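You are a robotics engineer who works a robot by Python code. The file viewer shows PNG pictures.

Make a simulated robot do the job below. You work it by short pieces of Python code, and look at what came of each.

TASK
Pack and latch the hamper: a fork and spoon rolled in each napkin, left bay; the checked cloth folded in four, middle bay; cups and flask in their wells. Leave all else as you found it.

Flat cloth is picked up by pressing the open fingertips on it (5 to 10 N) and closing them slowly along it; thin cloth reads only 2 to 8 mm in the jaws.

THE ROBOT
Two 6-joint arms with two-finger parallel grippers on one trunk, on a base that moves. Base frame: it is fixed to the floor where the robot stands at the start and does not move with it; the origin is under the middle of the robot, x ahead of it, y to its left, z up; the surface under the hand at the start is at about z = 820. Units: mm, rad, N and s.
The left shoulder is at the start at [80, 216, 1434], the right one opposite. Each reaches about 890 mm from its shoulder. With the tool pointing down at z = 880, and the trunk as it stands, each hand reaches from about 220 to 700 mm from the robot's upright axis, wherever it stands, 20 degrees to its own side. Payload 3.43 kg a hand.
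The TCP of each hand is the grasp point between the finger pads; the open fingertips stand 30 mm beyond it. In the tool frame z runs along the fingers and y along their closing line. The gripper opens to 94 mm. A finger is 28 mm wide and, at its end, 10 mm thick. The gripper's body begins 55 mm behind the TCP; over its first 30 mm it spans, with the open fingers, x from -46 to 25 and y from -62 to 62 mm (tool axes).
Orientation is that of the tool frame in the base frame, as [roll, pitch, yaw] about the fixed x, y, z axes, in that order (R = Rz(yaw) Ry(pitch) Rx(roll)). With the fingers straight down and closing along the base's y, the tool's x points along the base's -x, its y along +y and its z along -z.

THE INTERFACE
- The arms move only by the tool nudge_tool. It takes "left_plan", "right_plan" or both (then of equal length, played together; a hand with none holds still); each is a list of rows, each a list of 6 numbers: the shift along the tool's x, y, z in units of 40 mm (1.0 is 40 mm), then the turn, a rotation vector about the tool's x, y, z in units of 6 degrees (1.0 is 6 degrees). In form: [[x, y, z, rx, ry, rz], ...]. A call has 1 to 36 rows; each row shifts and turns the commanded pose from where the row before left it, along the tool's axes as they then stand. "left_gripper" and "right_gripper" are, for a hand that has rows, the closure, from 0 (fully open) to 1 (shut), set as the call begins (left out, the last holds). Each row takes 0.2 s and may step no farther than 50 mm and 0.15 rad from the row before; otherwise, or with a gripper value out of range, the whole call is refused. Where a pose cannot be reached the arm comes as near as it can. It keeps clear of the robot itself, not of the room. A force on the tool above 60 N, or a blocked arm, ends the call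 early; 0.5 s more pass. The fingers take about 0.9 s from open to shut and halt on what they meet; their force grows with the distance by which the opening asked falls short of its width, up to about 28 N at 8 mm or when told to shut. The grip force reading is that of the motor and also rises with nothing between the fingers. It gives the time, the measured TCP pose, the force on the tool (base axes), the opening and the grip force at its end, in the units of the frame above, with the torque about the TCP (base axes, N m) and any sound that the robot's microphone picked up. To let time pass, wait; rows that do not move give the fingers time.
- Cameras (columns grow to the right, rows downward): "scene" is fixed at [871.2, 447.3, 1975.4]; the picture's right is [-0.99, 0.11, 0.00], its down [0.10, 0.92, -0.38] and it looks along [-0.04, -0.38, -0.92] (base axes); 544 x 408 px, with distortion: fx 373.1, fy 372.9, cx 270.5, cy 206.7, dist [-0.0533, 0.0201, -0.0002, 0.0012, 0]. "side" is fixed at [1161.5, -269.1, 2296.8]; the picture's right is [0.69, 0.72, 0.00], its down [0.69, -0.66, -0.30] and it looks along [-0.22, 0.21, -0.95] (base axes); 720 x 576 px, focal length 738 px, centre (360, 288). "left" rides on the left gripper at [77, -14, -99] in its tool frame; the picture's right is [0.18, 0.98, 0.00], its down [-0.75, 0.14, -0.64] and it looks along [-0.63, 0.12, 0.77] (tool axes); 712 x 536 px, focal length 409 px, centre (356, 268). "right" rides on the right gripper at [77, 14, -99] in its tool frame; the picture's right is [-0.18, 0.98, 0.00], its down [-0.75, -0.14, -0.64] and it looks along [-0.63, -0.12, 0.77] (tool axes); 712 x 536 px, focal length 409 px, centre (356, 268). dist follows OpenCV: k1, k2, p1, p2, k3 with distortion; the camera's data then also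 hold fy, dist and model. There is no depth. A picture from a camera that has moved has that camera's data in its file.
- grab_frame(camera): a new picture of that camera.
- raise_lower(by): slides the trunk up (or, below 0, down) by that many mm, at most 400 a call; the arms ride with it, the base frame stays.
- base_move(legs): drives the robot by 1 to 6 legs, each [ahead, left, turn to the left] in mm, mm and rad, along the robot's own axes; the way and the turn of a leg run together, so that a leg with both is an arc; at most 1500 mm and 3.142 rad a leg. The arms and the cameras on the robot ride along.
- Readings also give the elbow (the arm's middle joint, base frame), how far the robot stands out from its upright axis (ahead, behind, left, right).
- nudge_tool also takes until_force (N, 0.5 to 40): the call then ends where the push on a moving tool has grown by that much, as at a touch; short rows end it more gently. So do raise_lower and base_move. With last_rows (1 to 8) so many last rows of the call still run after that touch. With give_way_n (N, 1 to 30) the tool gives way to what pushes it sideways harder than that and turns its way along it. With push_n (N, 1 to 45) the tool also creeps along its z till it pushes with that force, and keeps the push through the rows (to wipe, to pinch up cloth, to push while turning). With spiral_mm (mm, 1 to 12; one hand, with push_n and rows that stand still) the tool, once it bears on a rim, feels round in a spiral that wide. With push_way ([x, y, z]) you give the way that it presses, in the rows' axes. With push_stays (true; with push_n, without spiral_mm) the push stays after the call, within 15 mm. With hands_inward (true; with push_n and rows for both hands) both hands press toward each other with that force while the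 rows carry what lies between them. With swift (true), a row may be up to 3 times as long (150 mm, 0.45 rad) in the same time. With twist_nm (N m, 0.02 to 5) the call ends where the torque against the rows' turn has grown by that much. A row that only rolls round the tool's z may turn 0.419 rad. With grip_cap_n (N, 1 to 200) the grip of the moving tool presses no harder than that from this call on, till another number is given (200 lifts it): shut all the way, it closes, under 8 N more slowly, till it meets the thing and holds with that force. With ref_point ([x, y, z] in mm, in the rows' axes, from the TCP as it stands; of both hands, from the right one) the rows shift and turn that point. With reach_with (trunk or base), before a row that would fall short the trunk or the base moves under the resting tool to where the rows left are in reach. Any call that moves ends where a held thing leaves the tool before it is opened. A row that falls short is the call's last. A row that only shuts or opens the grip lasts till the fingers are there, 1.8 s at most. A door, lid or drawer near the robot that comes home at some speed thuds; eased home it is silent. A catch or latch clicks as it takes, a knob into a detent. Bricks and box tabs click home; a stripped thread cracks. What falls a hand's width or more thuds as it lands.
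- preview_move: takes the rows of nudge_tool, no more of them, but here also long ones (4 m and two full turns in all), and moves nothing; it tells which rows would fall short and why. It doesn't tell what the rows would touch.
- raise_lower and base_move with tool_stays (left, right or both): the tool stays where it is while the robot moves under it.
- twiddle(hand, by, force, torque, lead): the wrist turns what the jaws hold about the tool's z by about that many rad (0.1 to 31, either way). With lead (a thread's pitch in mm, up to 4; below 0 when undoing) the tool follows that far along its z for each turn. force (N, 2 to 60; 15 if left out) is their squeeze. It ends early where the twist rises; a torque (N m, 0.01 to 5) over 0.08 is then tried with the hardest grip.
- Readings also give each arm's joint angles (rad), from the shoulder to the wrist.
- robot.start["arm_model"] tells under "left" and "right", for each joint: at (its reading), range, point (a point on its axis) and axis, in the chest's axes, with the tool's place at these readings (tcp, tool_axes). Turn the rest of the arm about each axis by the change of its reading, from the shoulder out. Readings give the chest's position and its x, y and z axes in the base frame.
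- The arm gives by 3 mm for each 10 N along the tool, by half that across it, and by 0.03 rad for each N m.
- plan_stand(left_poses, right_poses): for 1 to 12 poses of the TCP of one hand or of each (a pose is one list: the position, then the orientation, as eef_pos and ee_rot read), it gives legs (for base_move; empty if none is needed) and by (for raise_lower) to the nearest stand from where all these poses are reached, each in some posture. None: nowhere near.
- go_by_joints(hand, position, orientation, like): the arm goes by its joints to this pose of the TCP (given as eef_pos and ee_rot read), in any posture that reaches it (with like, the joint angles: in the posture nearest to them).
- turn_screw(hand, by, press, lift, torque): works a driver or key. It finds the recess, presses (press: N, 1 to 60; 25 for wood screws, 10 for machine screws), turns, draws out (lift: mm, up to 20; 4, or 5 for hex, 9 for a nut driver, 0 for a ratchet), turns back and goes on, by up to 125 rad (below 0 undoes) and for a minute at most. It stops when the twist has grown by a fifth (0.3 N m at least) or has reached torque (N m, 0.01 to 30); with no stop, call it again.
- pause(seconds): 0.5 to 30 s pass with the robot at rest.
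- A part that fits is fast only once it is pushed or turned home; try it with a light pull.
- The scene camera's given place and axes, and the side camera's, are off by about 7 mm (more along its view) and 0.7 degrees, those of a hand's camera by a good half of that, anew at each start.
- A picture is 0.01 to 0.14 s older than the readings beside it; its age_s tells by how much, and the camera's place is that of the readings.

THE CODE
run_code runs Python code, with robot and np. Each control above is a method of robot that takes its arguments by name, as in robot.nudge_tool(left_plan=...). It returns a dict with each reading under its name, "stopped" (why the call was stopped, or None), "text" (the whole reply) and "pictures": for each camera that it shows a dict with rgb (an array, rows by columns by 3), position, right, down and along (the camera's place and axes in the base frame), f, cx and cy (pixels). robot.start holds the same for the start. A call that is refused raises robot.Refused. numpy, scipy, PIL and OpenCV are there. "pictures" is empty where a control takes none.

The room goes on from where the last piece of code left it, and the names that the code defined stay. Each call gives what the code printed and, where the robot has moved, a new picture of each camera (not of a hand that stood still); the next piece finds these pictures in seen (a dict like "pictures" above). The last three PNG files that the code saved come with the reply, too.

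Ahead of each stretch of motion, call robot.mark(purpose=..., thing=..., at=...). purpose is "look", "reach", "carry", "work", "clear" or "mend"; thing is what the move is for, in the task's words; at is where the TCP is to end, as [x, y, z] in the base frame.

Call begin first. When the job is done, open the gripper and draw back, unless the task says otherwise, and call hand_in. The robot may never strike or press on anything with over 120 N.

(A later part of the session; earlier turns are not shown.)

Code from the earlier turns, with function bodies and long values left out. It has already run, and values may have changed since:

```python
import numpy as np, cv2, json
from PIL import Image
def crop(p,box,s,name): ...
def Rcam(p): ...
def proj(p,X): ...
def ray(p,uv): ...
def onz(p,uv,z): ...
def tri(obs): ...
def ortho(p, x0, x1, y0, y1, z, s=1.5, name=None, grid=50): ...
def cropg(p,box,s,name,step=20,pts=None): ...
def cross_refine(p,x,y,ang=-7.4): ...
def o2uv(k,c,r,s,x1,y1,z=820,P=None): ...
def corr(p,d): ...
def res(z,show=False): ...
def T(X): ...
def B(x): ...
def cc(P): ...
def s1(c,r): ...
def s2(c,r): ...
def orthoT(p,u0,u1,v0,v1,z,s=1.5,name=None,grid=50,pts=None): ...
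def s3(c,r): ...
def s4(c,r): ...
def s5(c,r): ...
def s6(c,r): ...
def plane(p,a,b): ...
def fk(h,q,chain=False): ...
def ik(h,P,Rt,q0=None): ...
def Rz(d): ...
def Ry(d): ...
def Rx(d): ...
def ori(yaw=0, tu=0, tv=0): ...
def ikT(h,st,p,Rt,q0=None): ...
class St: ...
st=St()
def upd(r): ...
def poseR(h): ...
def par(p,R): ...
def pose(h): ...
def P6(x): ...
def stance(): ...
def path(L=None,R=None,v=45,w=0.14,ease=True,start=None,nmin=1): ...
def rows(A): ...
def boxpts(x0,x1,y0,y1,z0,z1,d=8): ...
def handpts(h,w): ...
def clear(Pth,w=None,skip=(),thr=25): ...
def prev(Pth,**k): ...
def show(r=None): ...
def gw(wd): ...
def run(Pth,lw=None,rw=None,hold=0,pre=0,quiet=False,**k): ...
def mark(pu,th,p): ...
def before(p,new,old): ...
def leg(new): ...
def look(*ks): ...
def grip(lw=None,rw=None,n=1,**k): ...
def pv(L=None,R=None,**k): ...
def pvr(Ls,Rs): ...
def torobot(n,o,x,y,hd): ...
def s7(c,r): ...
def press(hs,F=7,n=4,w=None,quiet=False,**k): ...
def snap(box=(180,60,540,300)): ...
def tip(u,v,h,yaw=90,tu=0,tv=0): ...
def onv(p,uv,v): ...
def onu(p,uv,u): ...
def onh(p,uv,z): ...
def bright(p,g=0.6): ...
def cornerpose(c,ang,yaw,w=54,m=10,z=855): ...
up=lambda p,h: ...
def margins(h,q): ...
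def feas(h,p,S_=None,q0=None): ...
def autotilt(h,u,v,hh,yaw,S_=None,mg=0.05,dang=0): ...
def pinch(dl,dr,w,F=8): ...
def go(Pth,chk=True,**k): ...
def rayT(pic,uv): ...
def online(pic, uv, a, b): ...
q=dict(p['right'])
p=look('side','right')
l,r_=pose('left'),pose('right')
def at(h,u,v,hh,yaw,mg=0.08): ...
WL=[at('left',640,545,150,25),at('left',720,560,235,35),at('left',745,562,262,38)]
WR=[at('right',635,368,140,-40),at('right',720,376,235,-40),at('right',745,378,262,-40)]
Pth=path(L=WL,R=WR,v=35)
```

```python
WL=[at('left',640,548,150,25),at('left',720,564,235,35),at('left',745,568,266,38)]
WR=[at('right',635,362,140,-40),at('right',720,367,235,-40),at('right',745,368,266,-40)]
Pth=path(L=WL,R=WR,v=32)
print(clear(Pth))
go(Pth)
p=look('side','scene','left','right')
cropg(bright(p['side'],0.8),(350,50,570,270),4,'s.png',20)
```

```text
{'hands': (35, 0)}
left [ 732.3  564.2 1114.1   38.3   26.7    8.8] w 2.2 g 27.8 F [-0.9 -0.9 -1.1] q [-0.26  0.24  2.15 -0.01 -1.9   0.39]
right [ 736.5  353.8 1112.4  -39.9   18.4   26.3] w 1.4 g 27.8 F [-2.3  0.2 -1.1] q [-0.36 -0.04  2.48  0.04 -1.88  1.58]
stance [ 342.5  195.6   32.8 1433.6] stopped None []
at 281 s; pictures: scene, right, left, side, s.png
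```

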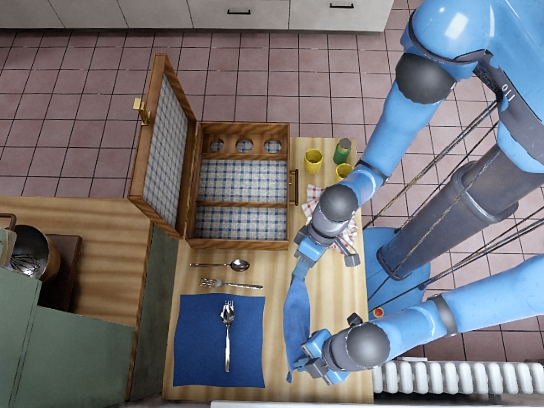

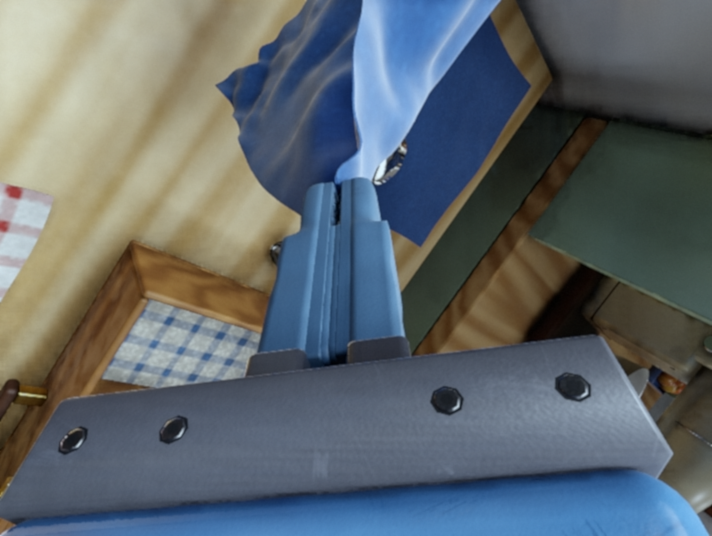

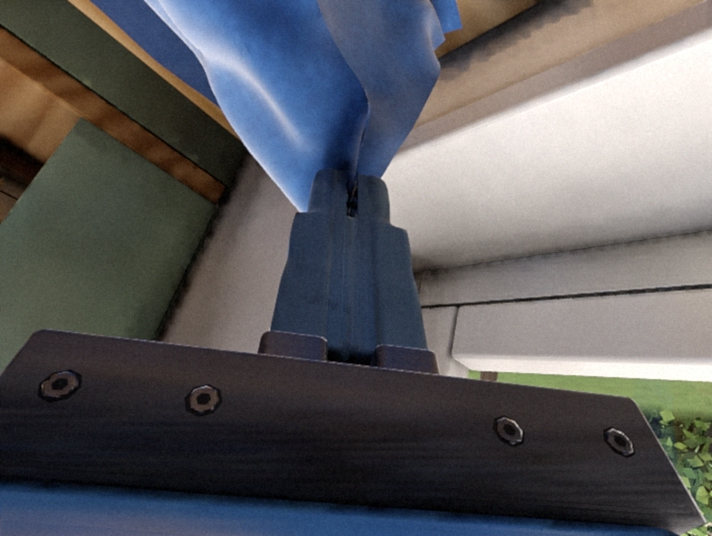

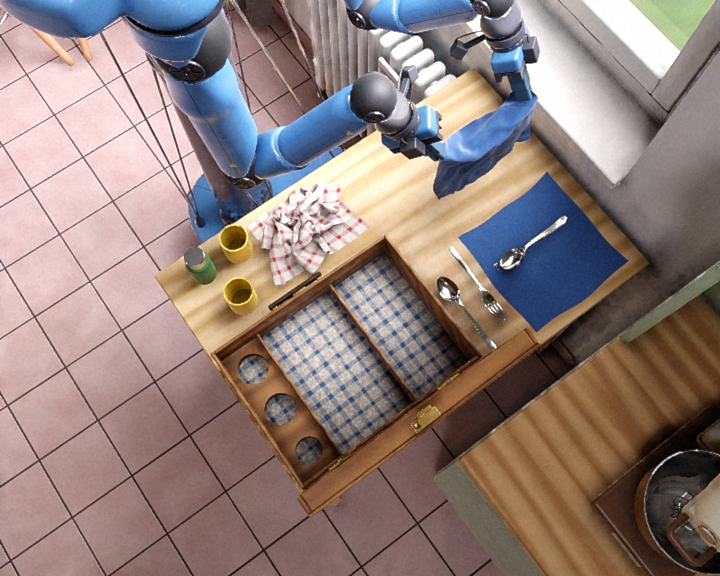

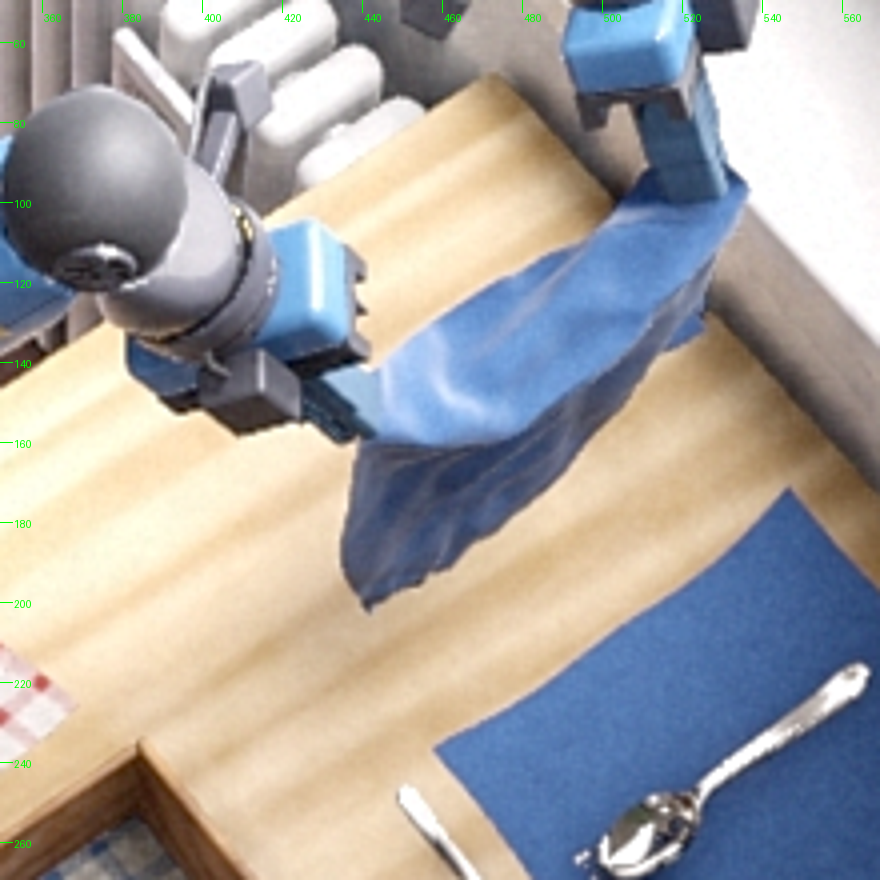

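```python
X,e=tri([(p['side'],(441.5,202)),(p['right'],(217,85))]); print(np.round(T(X),1),np.round(e,1))
X,e=tri([(p['side'],(525,131)),(p['left'],(462,27))]); print(np.round(T(X),1),np.round(e,1))
X,e=tri([(p['side'],(525,131)),(p['scene'],(289,382))]); print(np.round(T(X),1),np.round(e,1))
```

```text
[749.5 392.4 845.2] [3.4 3.4]
[748.2 611.5 921.2] [1.6 1.6]
[753.4 612.7 920.9] [5.8 5.8]
at 281 s; pictures: none, as the robot has not moved
```

```python
WL=[at('left',786,568,240,39),at('left',780,568,185,40),at('left',715,568,115,42),at('left',645,568,52,44),tip(600,568,18,45),tip(582,568,7,45)]
WR=[at('right',786,368,256,-40),at('right',770,368,212,-41),at('right',700,368,132,-42),at('right',628,368,62,-44),tip(580,368,20,-45,0,3),tip(560,368,7,-45)]
print(np.round(WL),np.round(WR))
Pth=path(L=WL,R=WR,v=24)
prev(Pth,skip=('table',))
mark('mend','napkin',WR[-1])
go(Pth)
p=look('side','scene','left','right')
orthoT(p['side'],500,860,290,660,823,2.6,'o_s.png',20)
```

```text
[[ 776.  565. 1089.   39.   19.    6.]
 [ 775.  566. 1036.   40.   10.    3.]
 [ 715.  568.  966.   42.    0.    0.]
 [ 645.  568.  903.   44.    0.    0.]
 [ 600.  568.  869.   45.    0.    0.]
 [ 582.  568.  858.   45.    0.    0.]] [[ 777.  357. 1104.  -40.   18.   22.]
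 [ 763.  359. 1061.  -41.   14.   17.]
 [ 698.  364.  983.  -42.    4.    7.]
 [ 628.  368.  913.  -44.    0.    0.]
 [ 580.  366.  871.  -45.    0.    3.]
 [ 560.  368.  858.  -45.    0.    0.]]
rows 18 | every row is in reach
clear {'hands': (23, 14), ('left', 'finger', 'radiator'): (18, 18)}
left [581.7 567.6 857.7  44.9  -0.3  -0.1] w 2.2 g 27.8 F [-0.3 -0.8  1.2] q [-0.1  -0.09  1.75 -0.   -1.67  0.31]
right [559.7 368.2 858.4 -44.9   0.2   0.1] w 1.4 g 27.6 F [1.  0.4 0.2] q [-0.89 -0.12  1.79 -0.   -1.67  2.25]
stance [ 342.3  195.7   32.8 1433.6] stopped None []
at 285 s; pictures: scene, right, left, side, o_s.png
```

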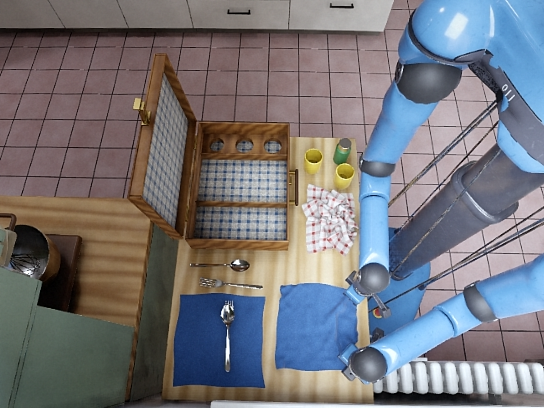

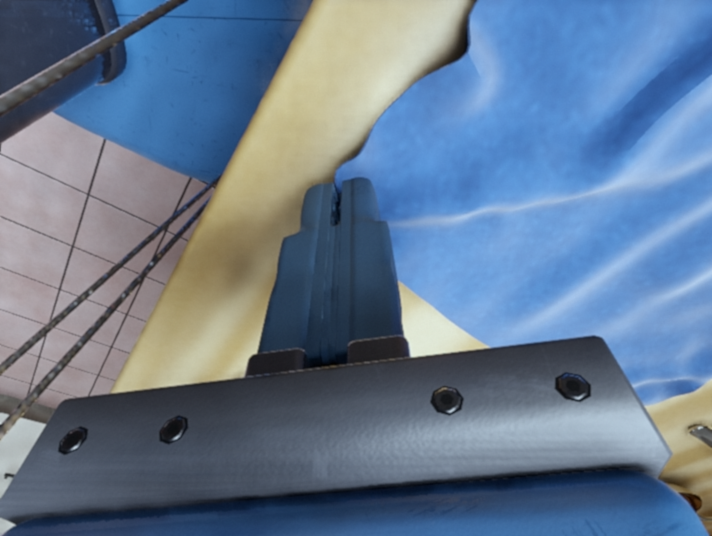

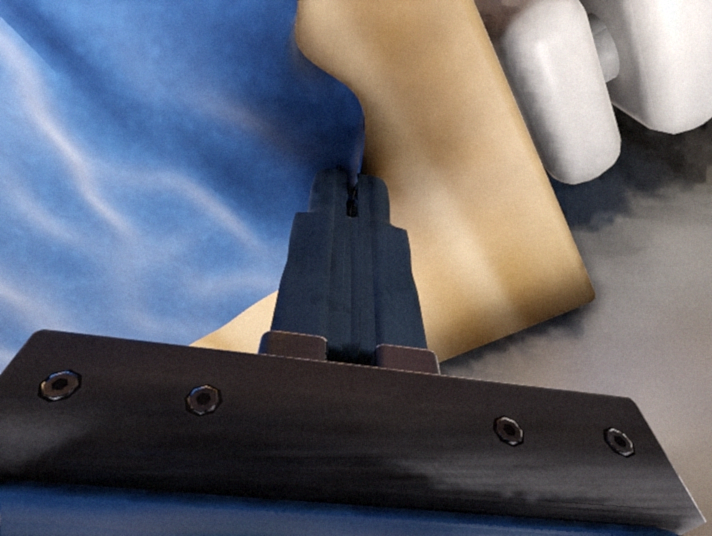

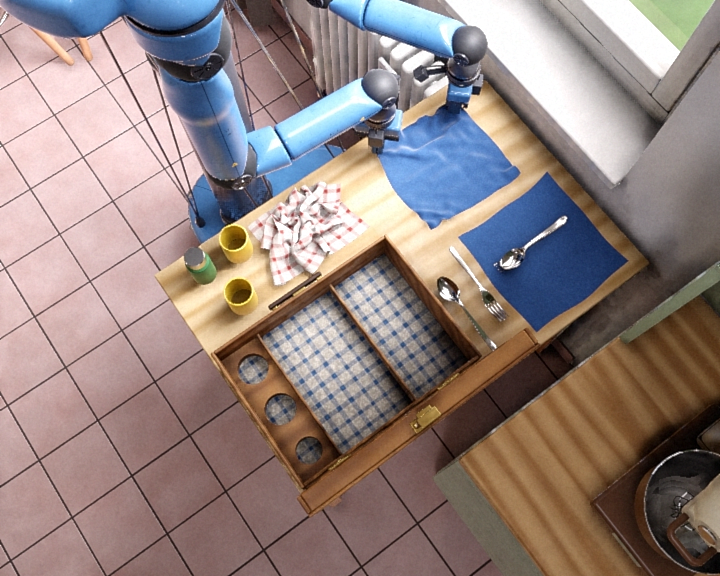

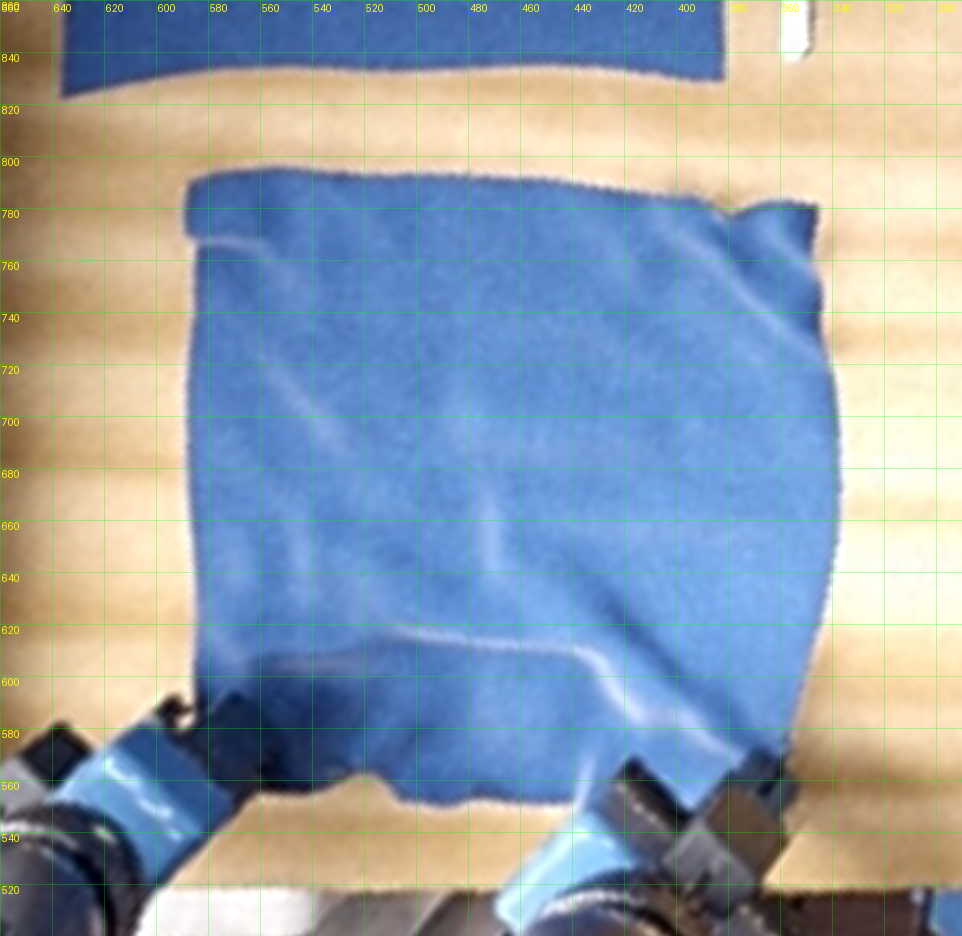

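```python
mark('clear','napkin',tip(566,582,40,30))
go(path(L=[tip(576,574,2.5,45)],R=[tip(556,364,2.5,-45)],v=10,nmin=2,ease=False),quiet=True)
go(path(L=[tip(563,587,2,45)],R=[tip(549,357,2,-45)],v=5,nmin=4,ease=False),lw=40,rw=26,quiet=True)
gf=tip(943,351,4,0)
Pth=path(L=[tip(563,586,30,42),tip(560,580,48,20,2,0),tip(556,572,50,0,3,0),tip(556,570,50,0,3,0)],R=[tip(556,358,34,-42),tip(680,355,58,-25),tip(880,352,56,-4),tip(940,351,36,0)],v=45)
prev(Pth,skip=('table',))
mark('reach','fork',gf)
go(Pth)
p=look('side','scene','left','right')
orthoT(p['side'],500,860,290,660,823,2.4,'o_s.png',20)
orthoT(p['scene'],500,860,290,660,823,2.4,'o_c.png',20)
q=dict(p['right']); q['rgb']=bright(p['right'],0.7); orthoT(q,860,1080,260,400,833,4,'o_r.png',20)
```

```text
rows 11 | every row is in reach
clear {('left', 'finger', 'radiator'): (13, 0), ('left', 'body', 'sill'): (12, 2)}
left [554.5 570.2 900.8   0.1   2.9   0. ] w 40.0 g 0.1 F [-0.7 -1.1  0.8] q [-0.03 -0.17  1.97  0.03 -1.75 -0.53]
right [940.7 353.  888.7   0.3   0.1   0. ] w 25.6 g 0.0 F [-1.3  0.3 -0.1] q [-0.05  0.45  1.15 -0.   -1.59  0.61]
stance [ 342.2  195.4   32.8 1433.6] stopped None []
at 289 s; pictures: scene, right, left, side, o_s.png, o_c.png, o_r.png
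```

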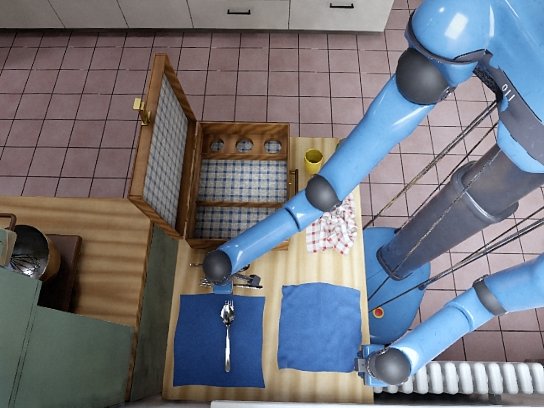

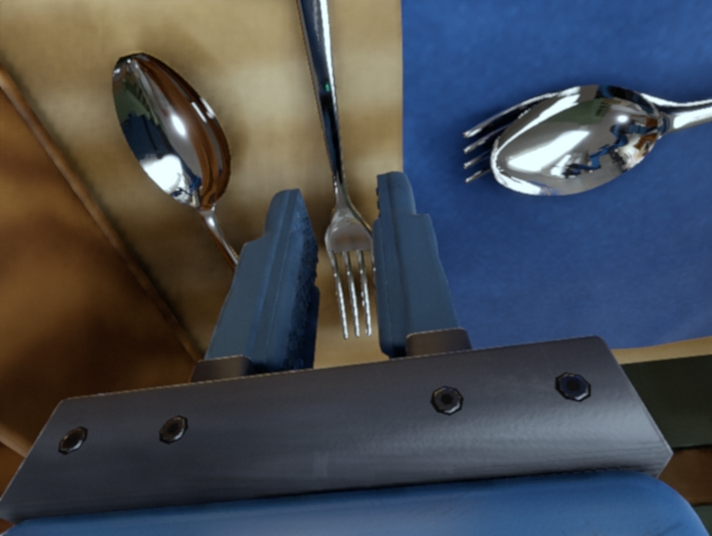

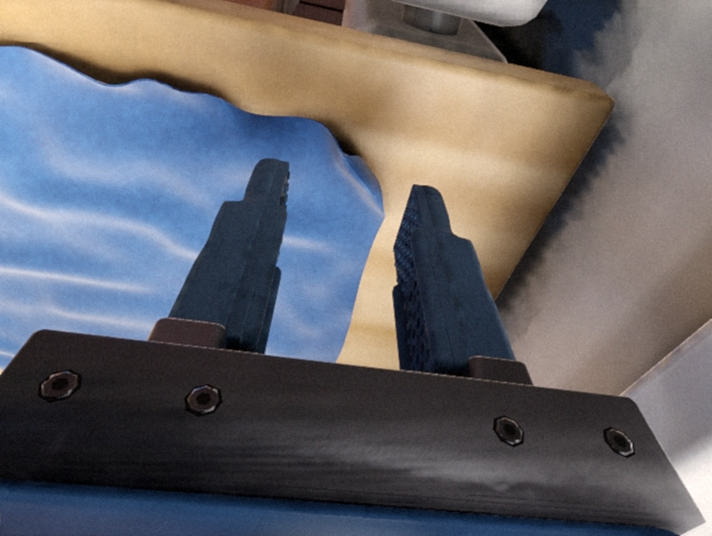

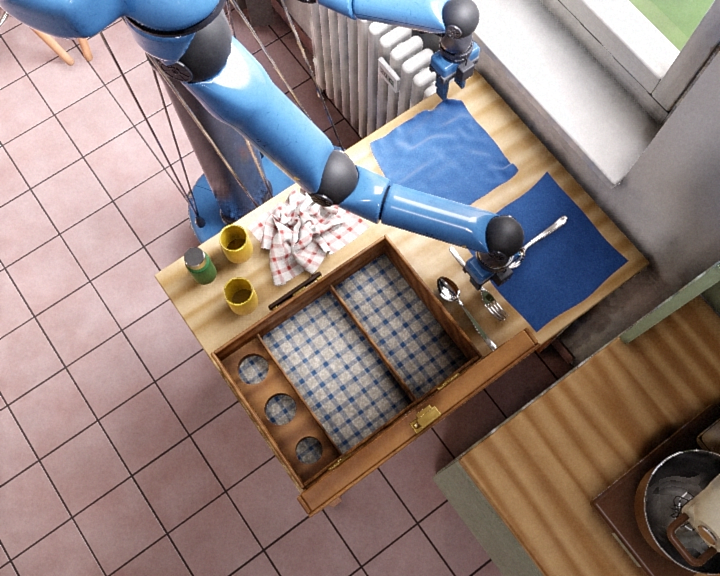

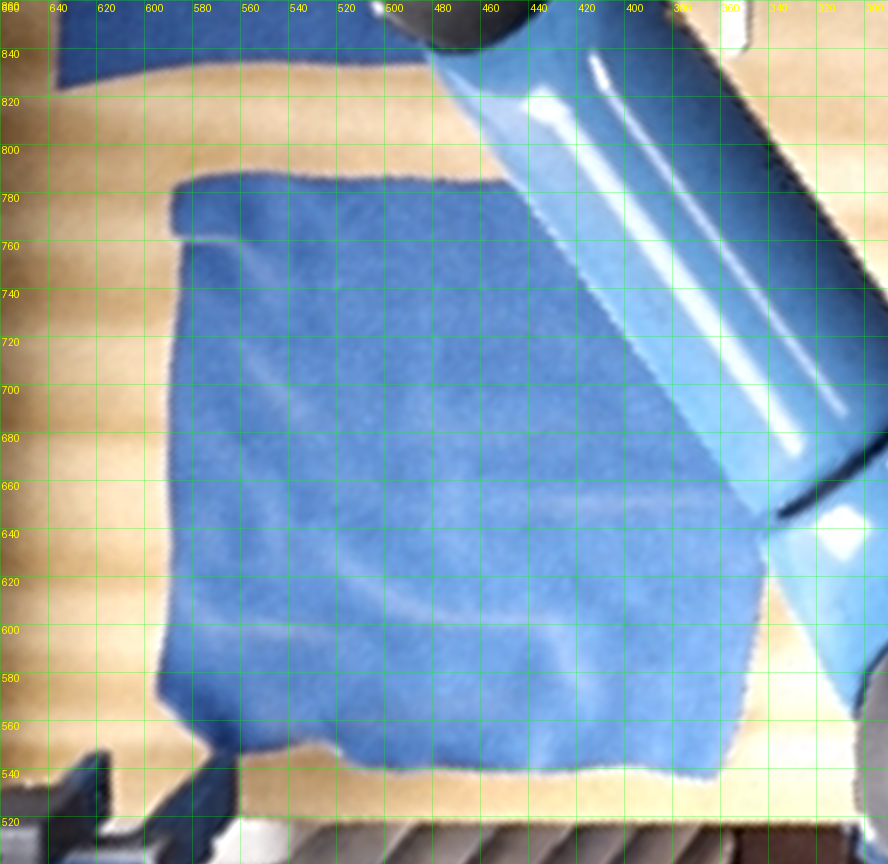

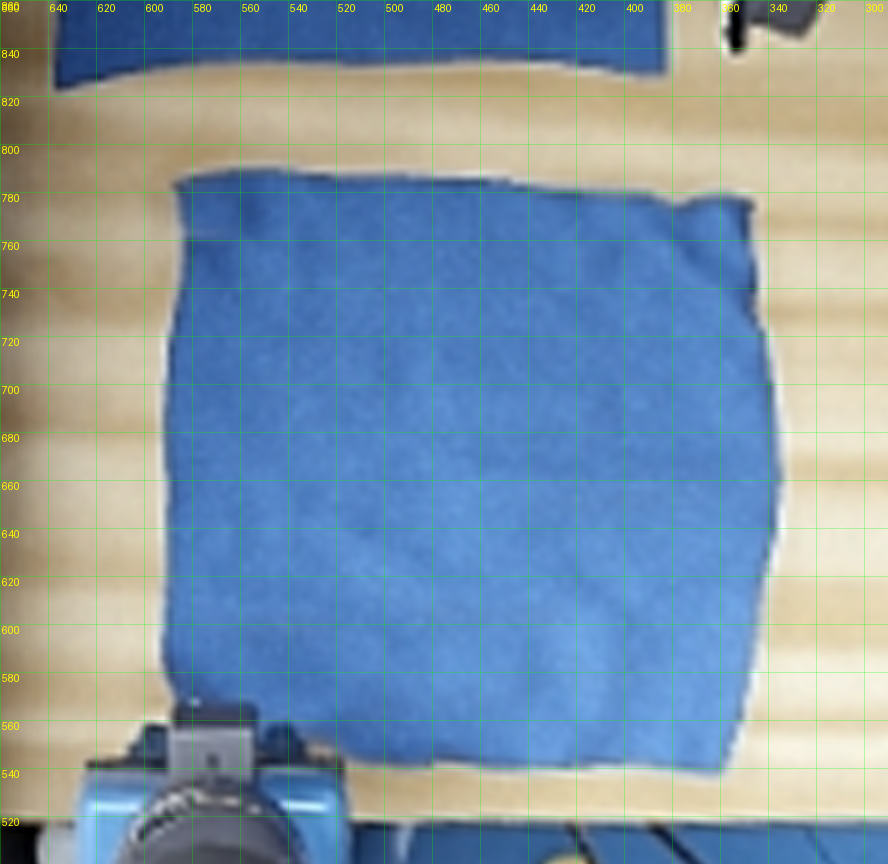

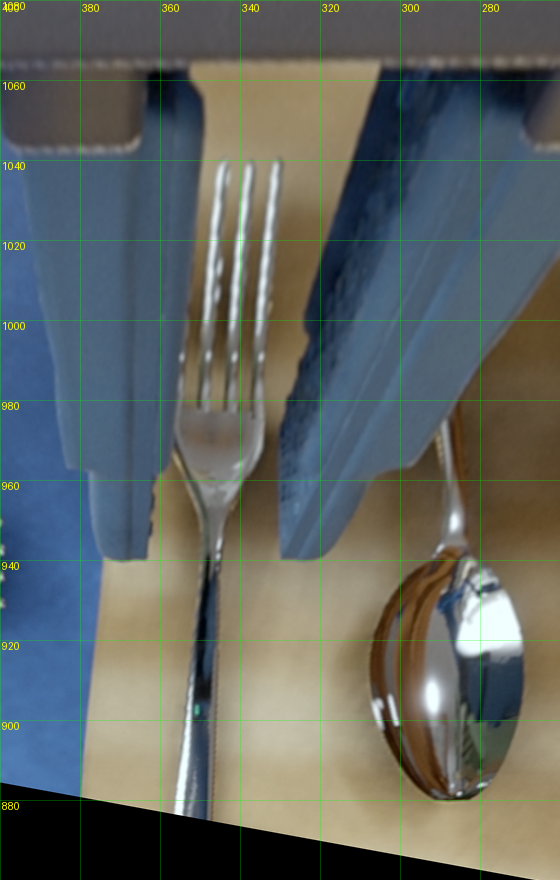

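```python
g=tip(938,350.3,4,-3.5)
go(path(R=[tip(938.5,350.5,16,-3),g],v=24),quiet=True)
grip(rw=0,n=1)
gf=tip(641,461,5.2,-90)
Pth=path(R=[tip(934,351,34,-5),tip(840,385,52,-35),tip(690,448,44,-80),tip(645,460,22,-89),gf],L=[tip(552,571,50,0,3),tip(545,574,50,0,4),tip(538,577,50,0,6),tip(536,578,50,0,6),tip(536,578,50,0,6)],v=45)
prev(Pth,skip=('table',))
mark('carry','fork',gf)
if 5<st.r['right_width']<12 and clear(Pth).get('hands',(99,))[0]>12: go(Pth)
p=look('side','scene','left','right')
orthoT(p['side'],520,800,320,620,828,3,'o_s.png',20)
```

```text
left [554.6 570.4 900.7   0.1   2.9   0. ] w 40.0 g 0.0 F [-0.7 -1.1  0.8] q [-0.03 -0.17  1.97  0.03 -1.75 -0.53]
right [937.8 350.3 854.8  -3.6   0.1  -0.1] w 6.5 g 27.8 F [-0.5  0.5  0.4] q [-0.05  0.45  1.03 -0.   -1.48  0.68]
stance [ 342.4  195.4   32.8 1433.6] stopped None []
rows 13 | every row is in reach
clear {('left', 'body', 'sill'): (21, 12)}
left [532.8 577.8 901.3   0.1   5.8  -0.1] w 40.0 g 0.0 F [-0.4 -2.4  1. ] q [ 0.05 -0.23  2.02  0.06 -1.71 -0.61]
right [640.6 461.4 855.9 -90.4  -0.1   0. ] w 6.5 g 27.5 F [-1.3  0.4  0.3] q [-0.72  0.18  1.44  0.   -1.62  2.87]
stance [ 342.7  195.3   32.8 1433.6] stopped None []
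at 294 s; pictures: scene, right, left, side, o_s.png
```

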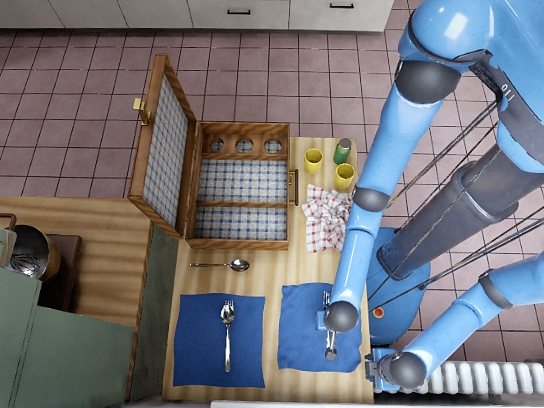

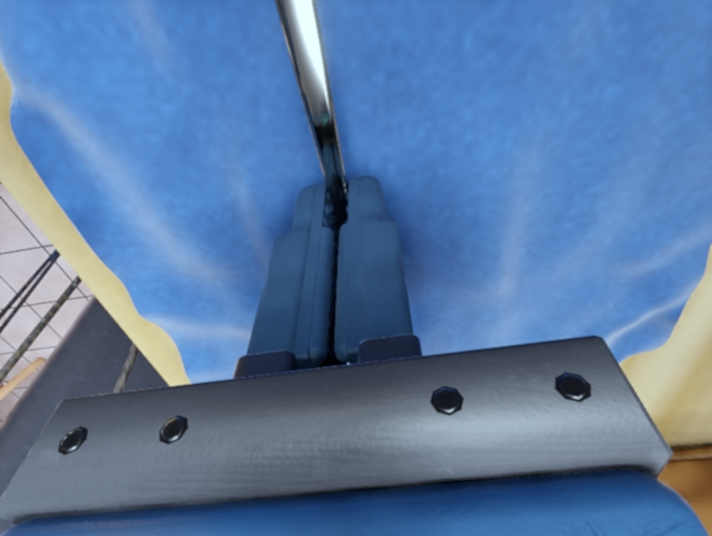

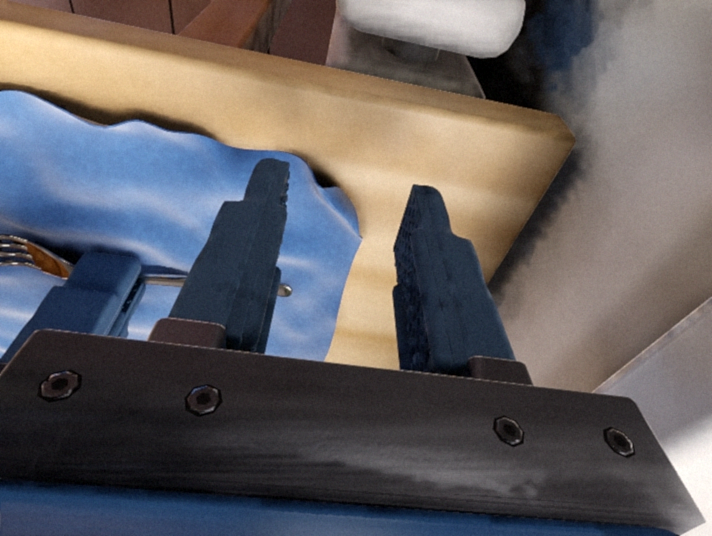

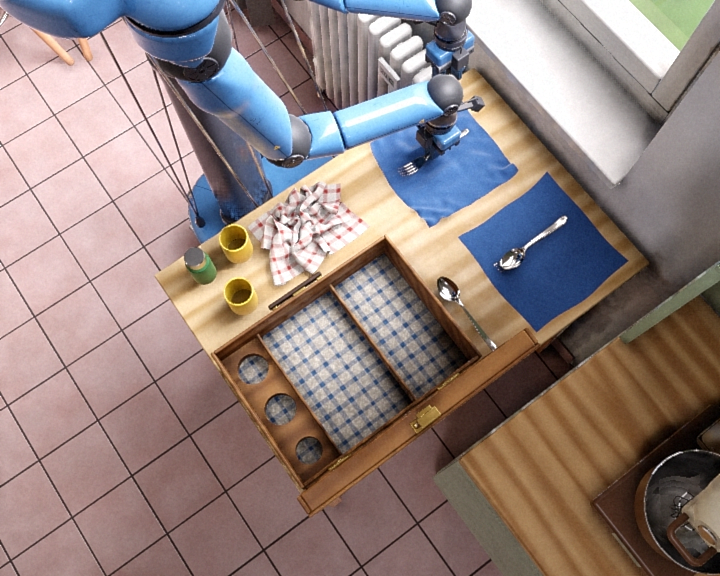

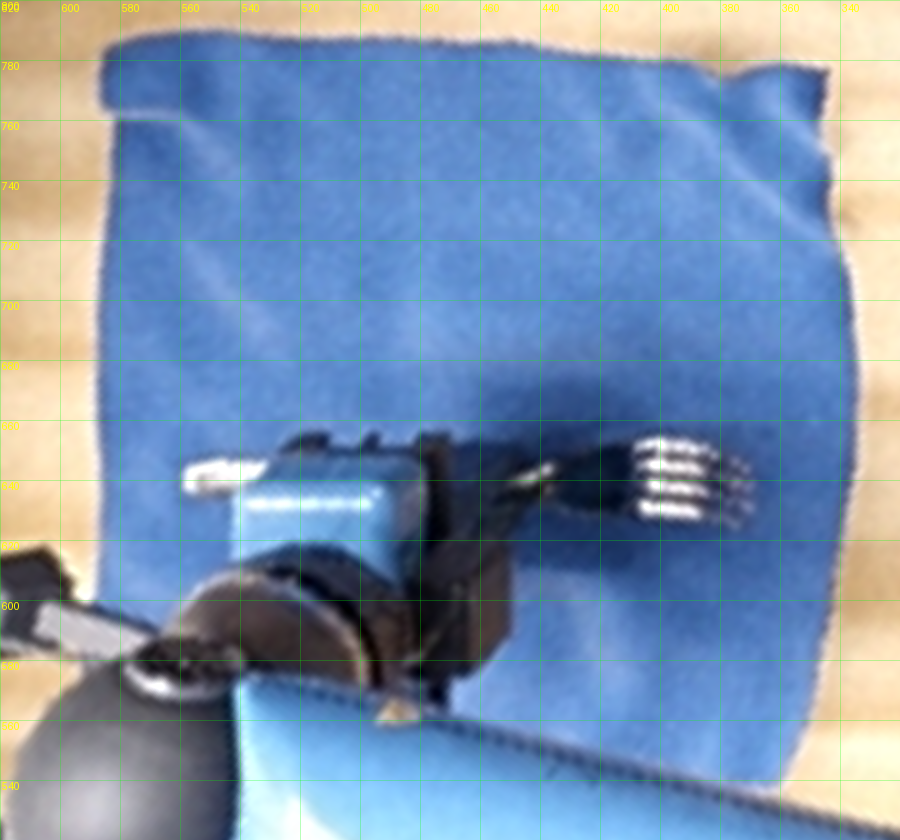

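```python
mark('clear','fork',tip(680,445,45,-80))
grip(rw=24,n=1)
g=tip(979,290.5,6.5,0,0,-10)
Pth=path(R=[tip(643,461,30,-88),tip(720,430,52,-66),tip(900,335,56,-15,0,-7),tip(976,298,36,0,0,-10)],v=45)
prev(Pth,skip=('table',)); print(clear(path(R=[g],start={'right':Pth['right'][-1]}),skip=('table',)))
mark('reach','spoon',g)
go(Pth)
p=look('side','scene','right')
q=dict(p['right']); q['rgb']=bright(p['right'],0.7); orthoT(q,880,1080,220,360,832,4,'o_r.png',20)
orthoT(p['side'],580,700,340,600,828,3.6,'o_s.png',20)
```

```text
left [532.6 577.9 901.4   0.1   5.8  -0.1] w 40.0 g 0.1 F [-0.4 -2.4  1. ] q [ 0.05 -0.23  2.02  0.06 -1.71 -0.61]
right [640.3 460.7 856.2 -90.   -0.1   0. ] w 24.5 g 0.0 F [-1.5  0.7 -0.1] q [-0.72  0.18  1.44  0.   -1.62  2.87]
stance [ 342.2  195.4   32.8 1433.6] stopped None []
rows 13 | every row is in reach
clear {}
{('right', 'body', 'hamL'): (8, 1)}
left [532.6 578.  901.3   0.1   5.8  -0.1] w 40.0 g 0.1 F [-0.6 -2.2  1. ] q [ 0.05 -0.23  2.02  0.06 -1.71 -0.61]
right [976.9 303.7 887.1  -0.1   0.1 -10. ] w 24.5 g 0.0 F [-1.5  1.5 -0.4] q [ 0.01  0.53  1.   -0.15 -1.62  0.56]
stance [ 342.3  195.5   32.8 1433.6] stopped None []
at 298 s; pictures: scene, right, side, o_r.png, o_s.png
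```

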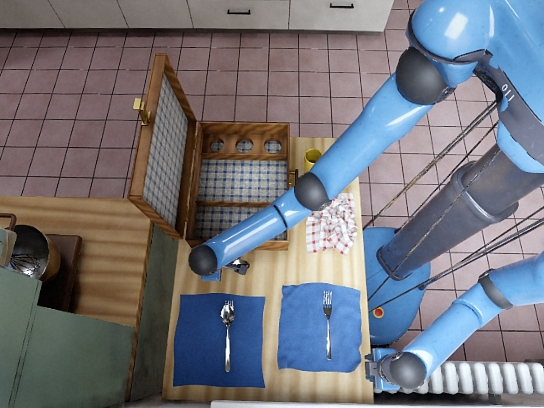

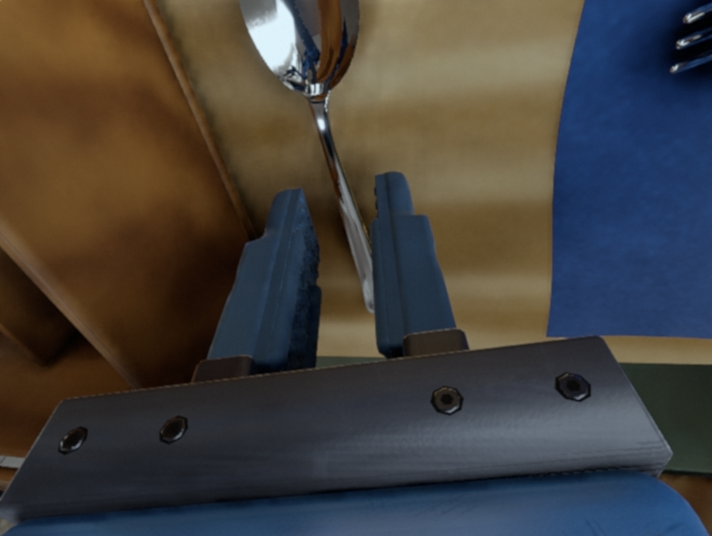

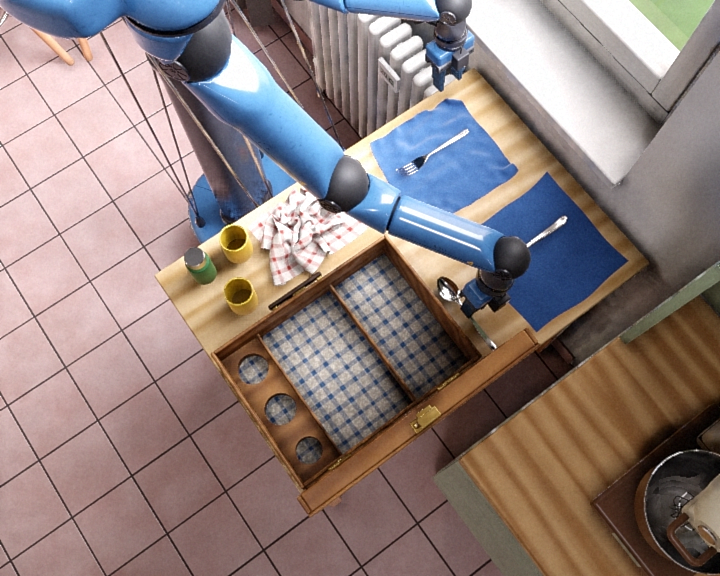

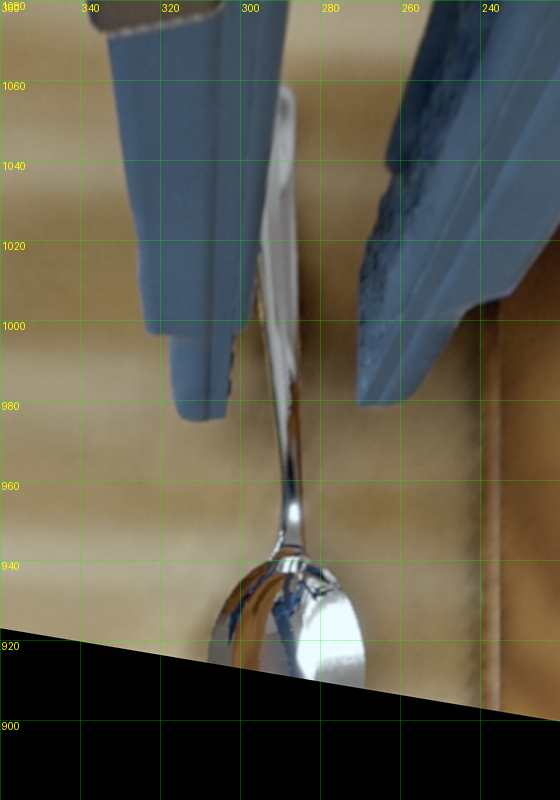

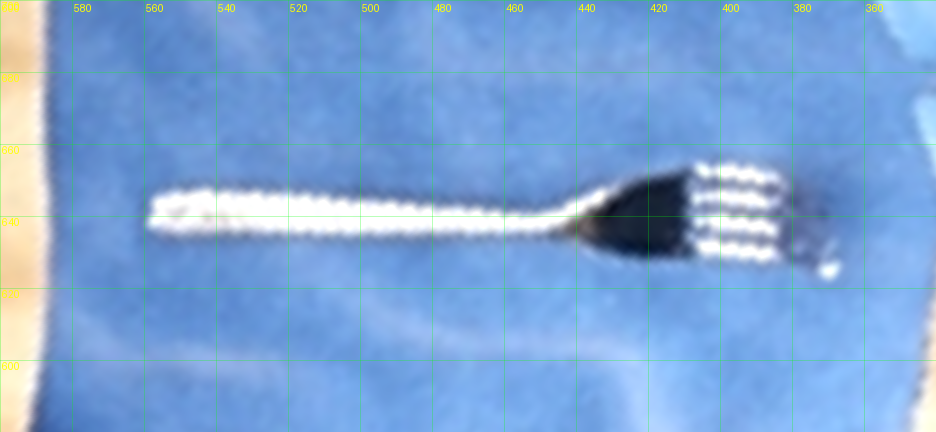

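```python
g=tip(979,290.7,6.5,0,0,-10)
go(path(R=[g],v=22),quiet=True,until_force=8)
grip(rw=0,n=1)
gs=tip(640.5,473,11.5,90,10,0)
Pth=path(R=[tip(976,300,36,2,0,-10),tip(880,370,58,30,5,-9),tip(700,455,56,78,10,-2),tip(644,471,34,90,10,0),tip(640.5,473,24,90,10,0)],v=45)
prev(Pth,skip=('table',))
mark('carry','spoon',gs)
if 5<st.r['right_width']<12: go(Pth)
p=look('side','scene','right','left')
orthoT(p['side'],580,700,340,600,838,3.6,'o_s.png',20)
orthoT(p['scene'],580,700,340,600,838,3.6,'o_c.png',20)
```

```text
left [532.6 577.9 901.3   0.1   5.8  -0.1] w 40.0 g 0.2 F [-0.5 -2.3  1. ] q [ 0.05 -0.23  2.02  0.06 -1.71 -0.61]
right [978.4 296.2 857.4   0.3   0.2 -10. ] w 6.8 g 27.9 F [-2.7  1.9  1.7] q [ 0.03  0.55  0.88 -0.15 -1.51  0.56]
stance [ 342.3  195.4   32.8 1433.7] stopped None []
rows 14 | every row is in reach
clear {('right', 'body', 'hamL'): (9, 0), 'hands': (18, 14)}
left [532.8 577.9 901.3   0.1   5.8  -0.1] w 40.0 g 0.1 F [-0.7 -2.5  0.8] q [ 0.05 -0.23  2.02  0.06 -1.71 -0.61]
right [636.  474.4 875.6  89.4   9.9   0. ] w 6.8 g 27.3 F [-1.1  1.   1.2] q [-0.82  0.19  1.48 -0.17 -1.63 -0.18]
stance [ 342.6  195.5   32.8 1433.6] stopped None []
at 304 s; pictures: scene, right, side, o_s.png, o_c.png
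```

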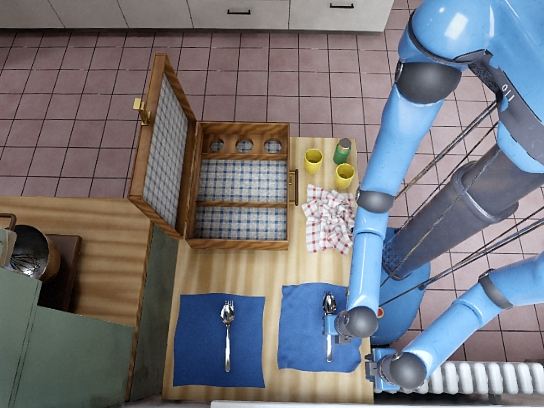

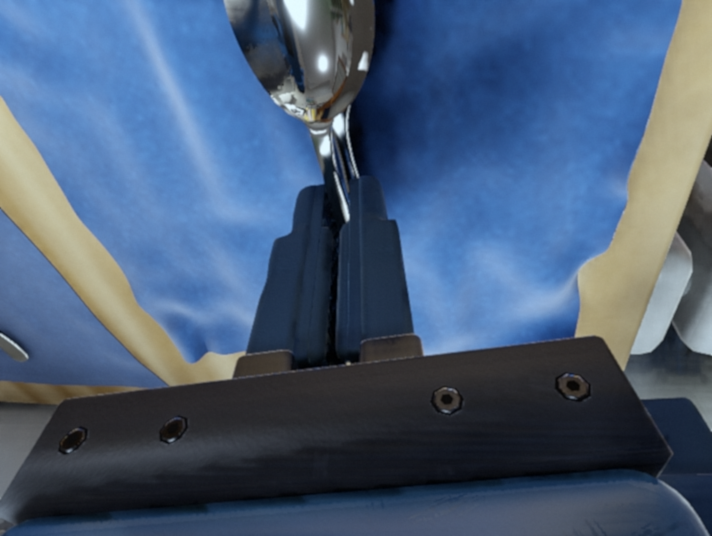

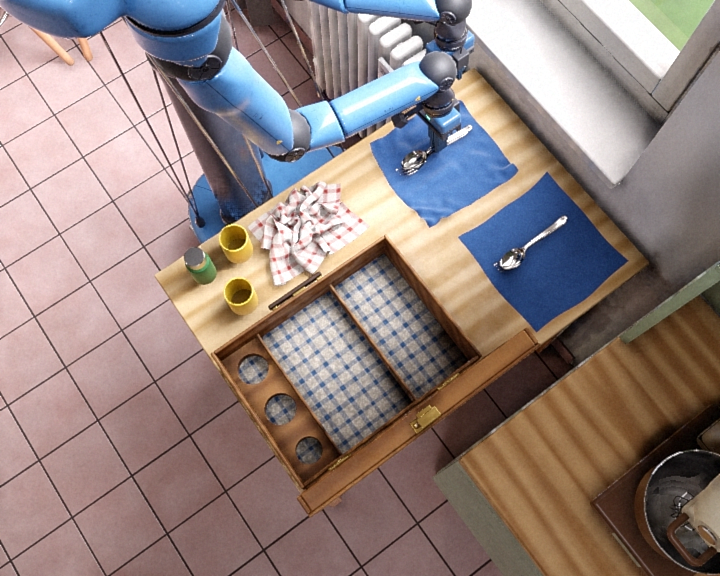

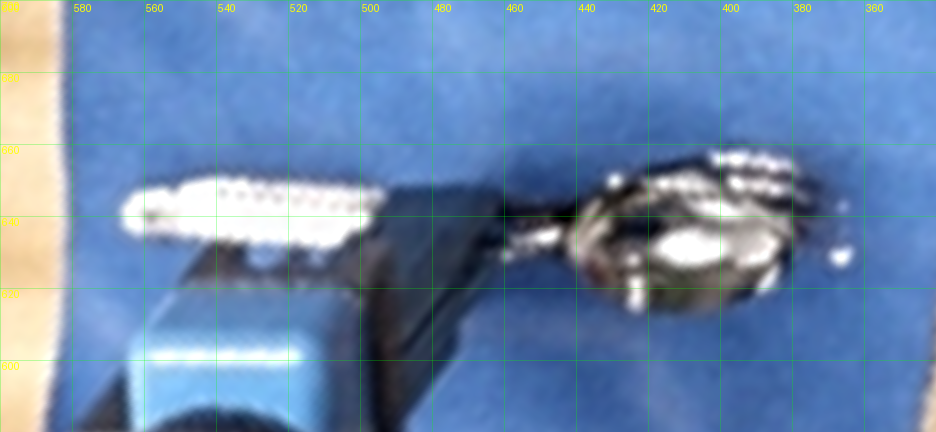

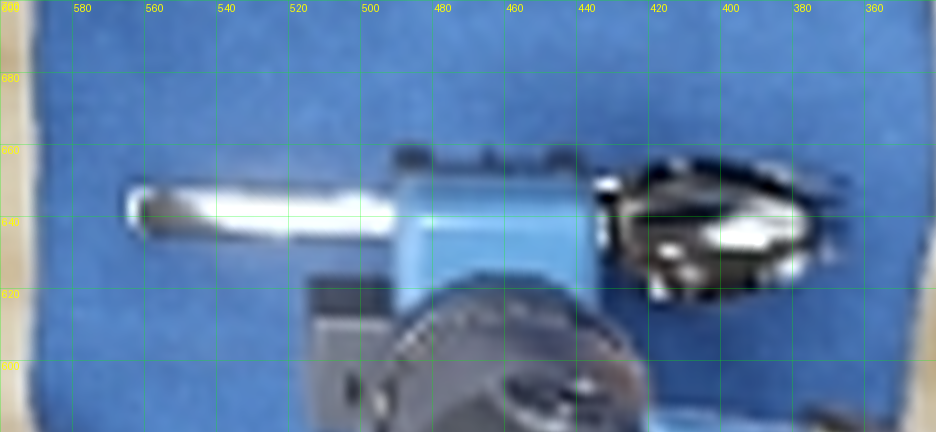

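```python
go(path(R=[tip(642.5,472.5,17,91.4,10,0)],v=14),quiet=True)
run(path(R=[tip(642.5,472.5,11.3,91.4,10,0)],v=5),until_force=5,quiet=True)
grip(rw=20,n=1)
gl=tip(548,545,14,0); gr=tip(544,393,16,0,-2,0)
Pth=path(R=[tip(639,471,40,88,8,0),tip(600,425,50,50,2,2),tip(555,392,36,8,-2,2),gr],L=[tip(536,578,50,0,6),tip(538,574,48,0,5),tip(545,560,34,0,2),gl],v=45)
prev(Pth,skip=('table',),w={'left':48,'right':48})
mark('reach','near edge of the napkin',gr)
go(Pth,lw=48)
p=look('side','scene','right','left')
orthoT(p['side'],510,700,320,620,826,3.4,'o_s.png',20)
ims=[]
for k in('left','right'):
    q=dict(p[k]); q['rgb']=bright(p[k],0.8)
    orthoT(q,510,620,320,620,822,3.6,'t2.png',20); ims.append(np.array(Image.open('t2.png').convert('RGB')))
Image.fromarray(np.vstack(ims)).save('t2.png')
```

```text
left [532.6 578.  901.3   0.1   5.8  -0.1] w 40.0 g 0.1 F [-0.6 -2.4  0.8] q [ 0.05 -0.23  2.02  0.06 -1.71 -0.61]
right [637.7 472.5 861.7  91.3   9.9  -0.2] w 19.8 g 0.0 F [-1.3  0.6  1.5] q [-0.82  0.19  1.44 -0.17 -1.59 -0.21]
stance [ 342.3  195.5   32.8 1433.6] stopped None []
rows 14 | every row is in reach
clear {('left', 'body', 'sill'): (21, 0), 'hands': (20, 0), ('left', 'finger', 'radiator'): (25, 14)}
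left [548.4 544.6 865.    0.1   0.2   0. ] w 47.9 g 0.0 F [-1.3  0.3 -0.1] q [-0.12 -0.2   1.88  0.   -1.68 -0.45]
right [544.3 393.2 866.6  -0.1  -1.7   0.5] w 19.8 g 0.1 F [0.1 0.2 0.9] q [-0.93 -0.06  1.75  0.03 -1.69  1.5 ]
stance [ 342.3  195.4   32.8 1433.6] stopped None []
at 310 s; pictures: scene, right, left, side, o_s.png, t2.png
```

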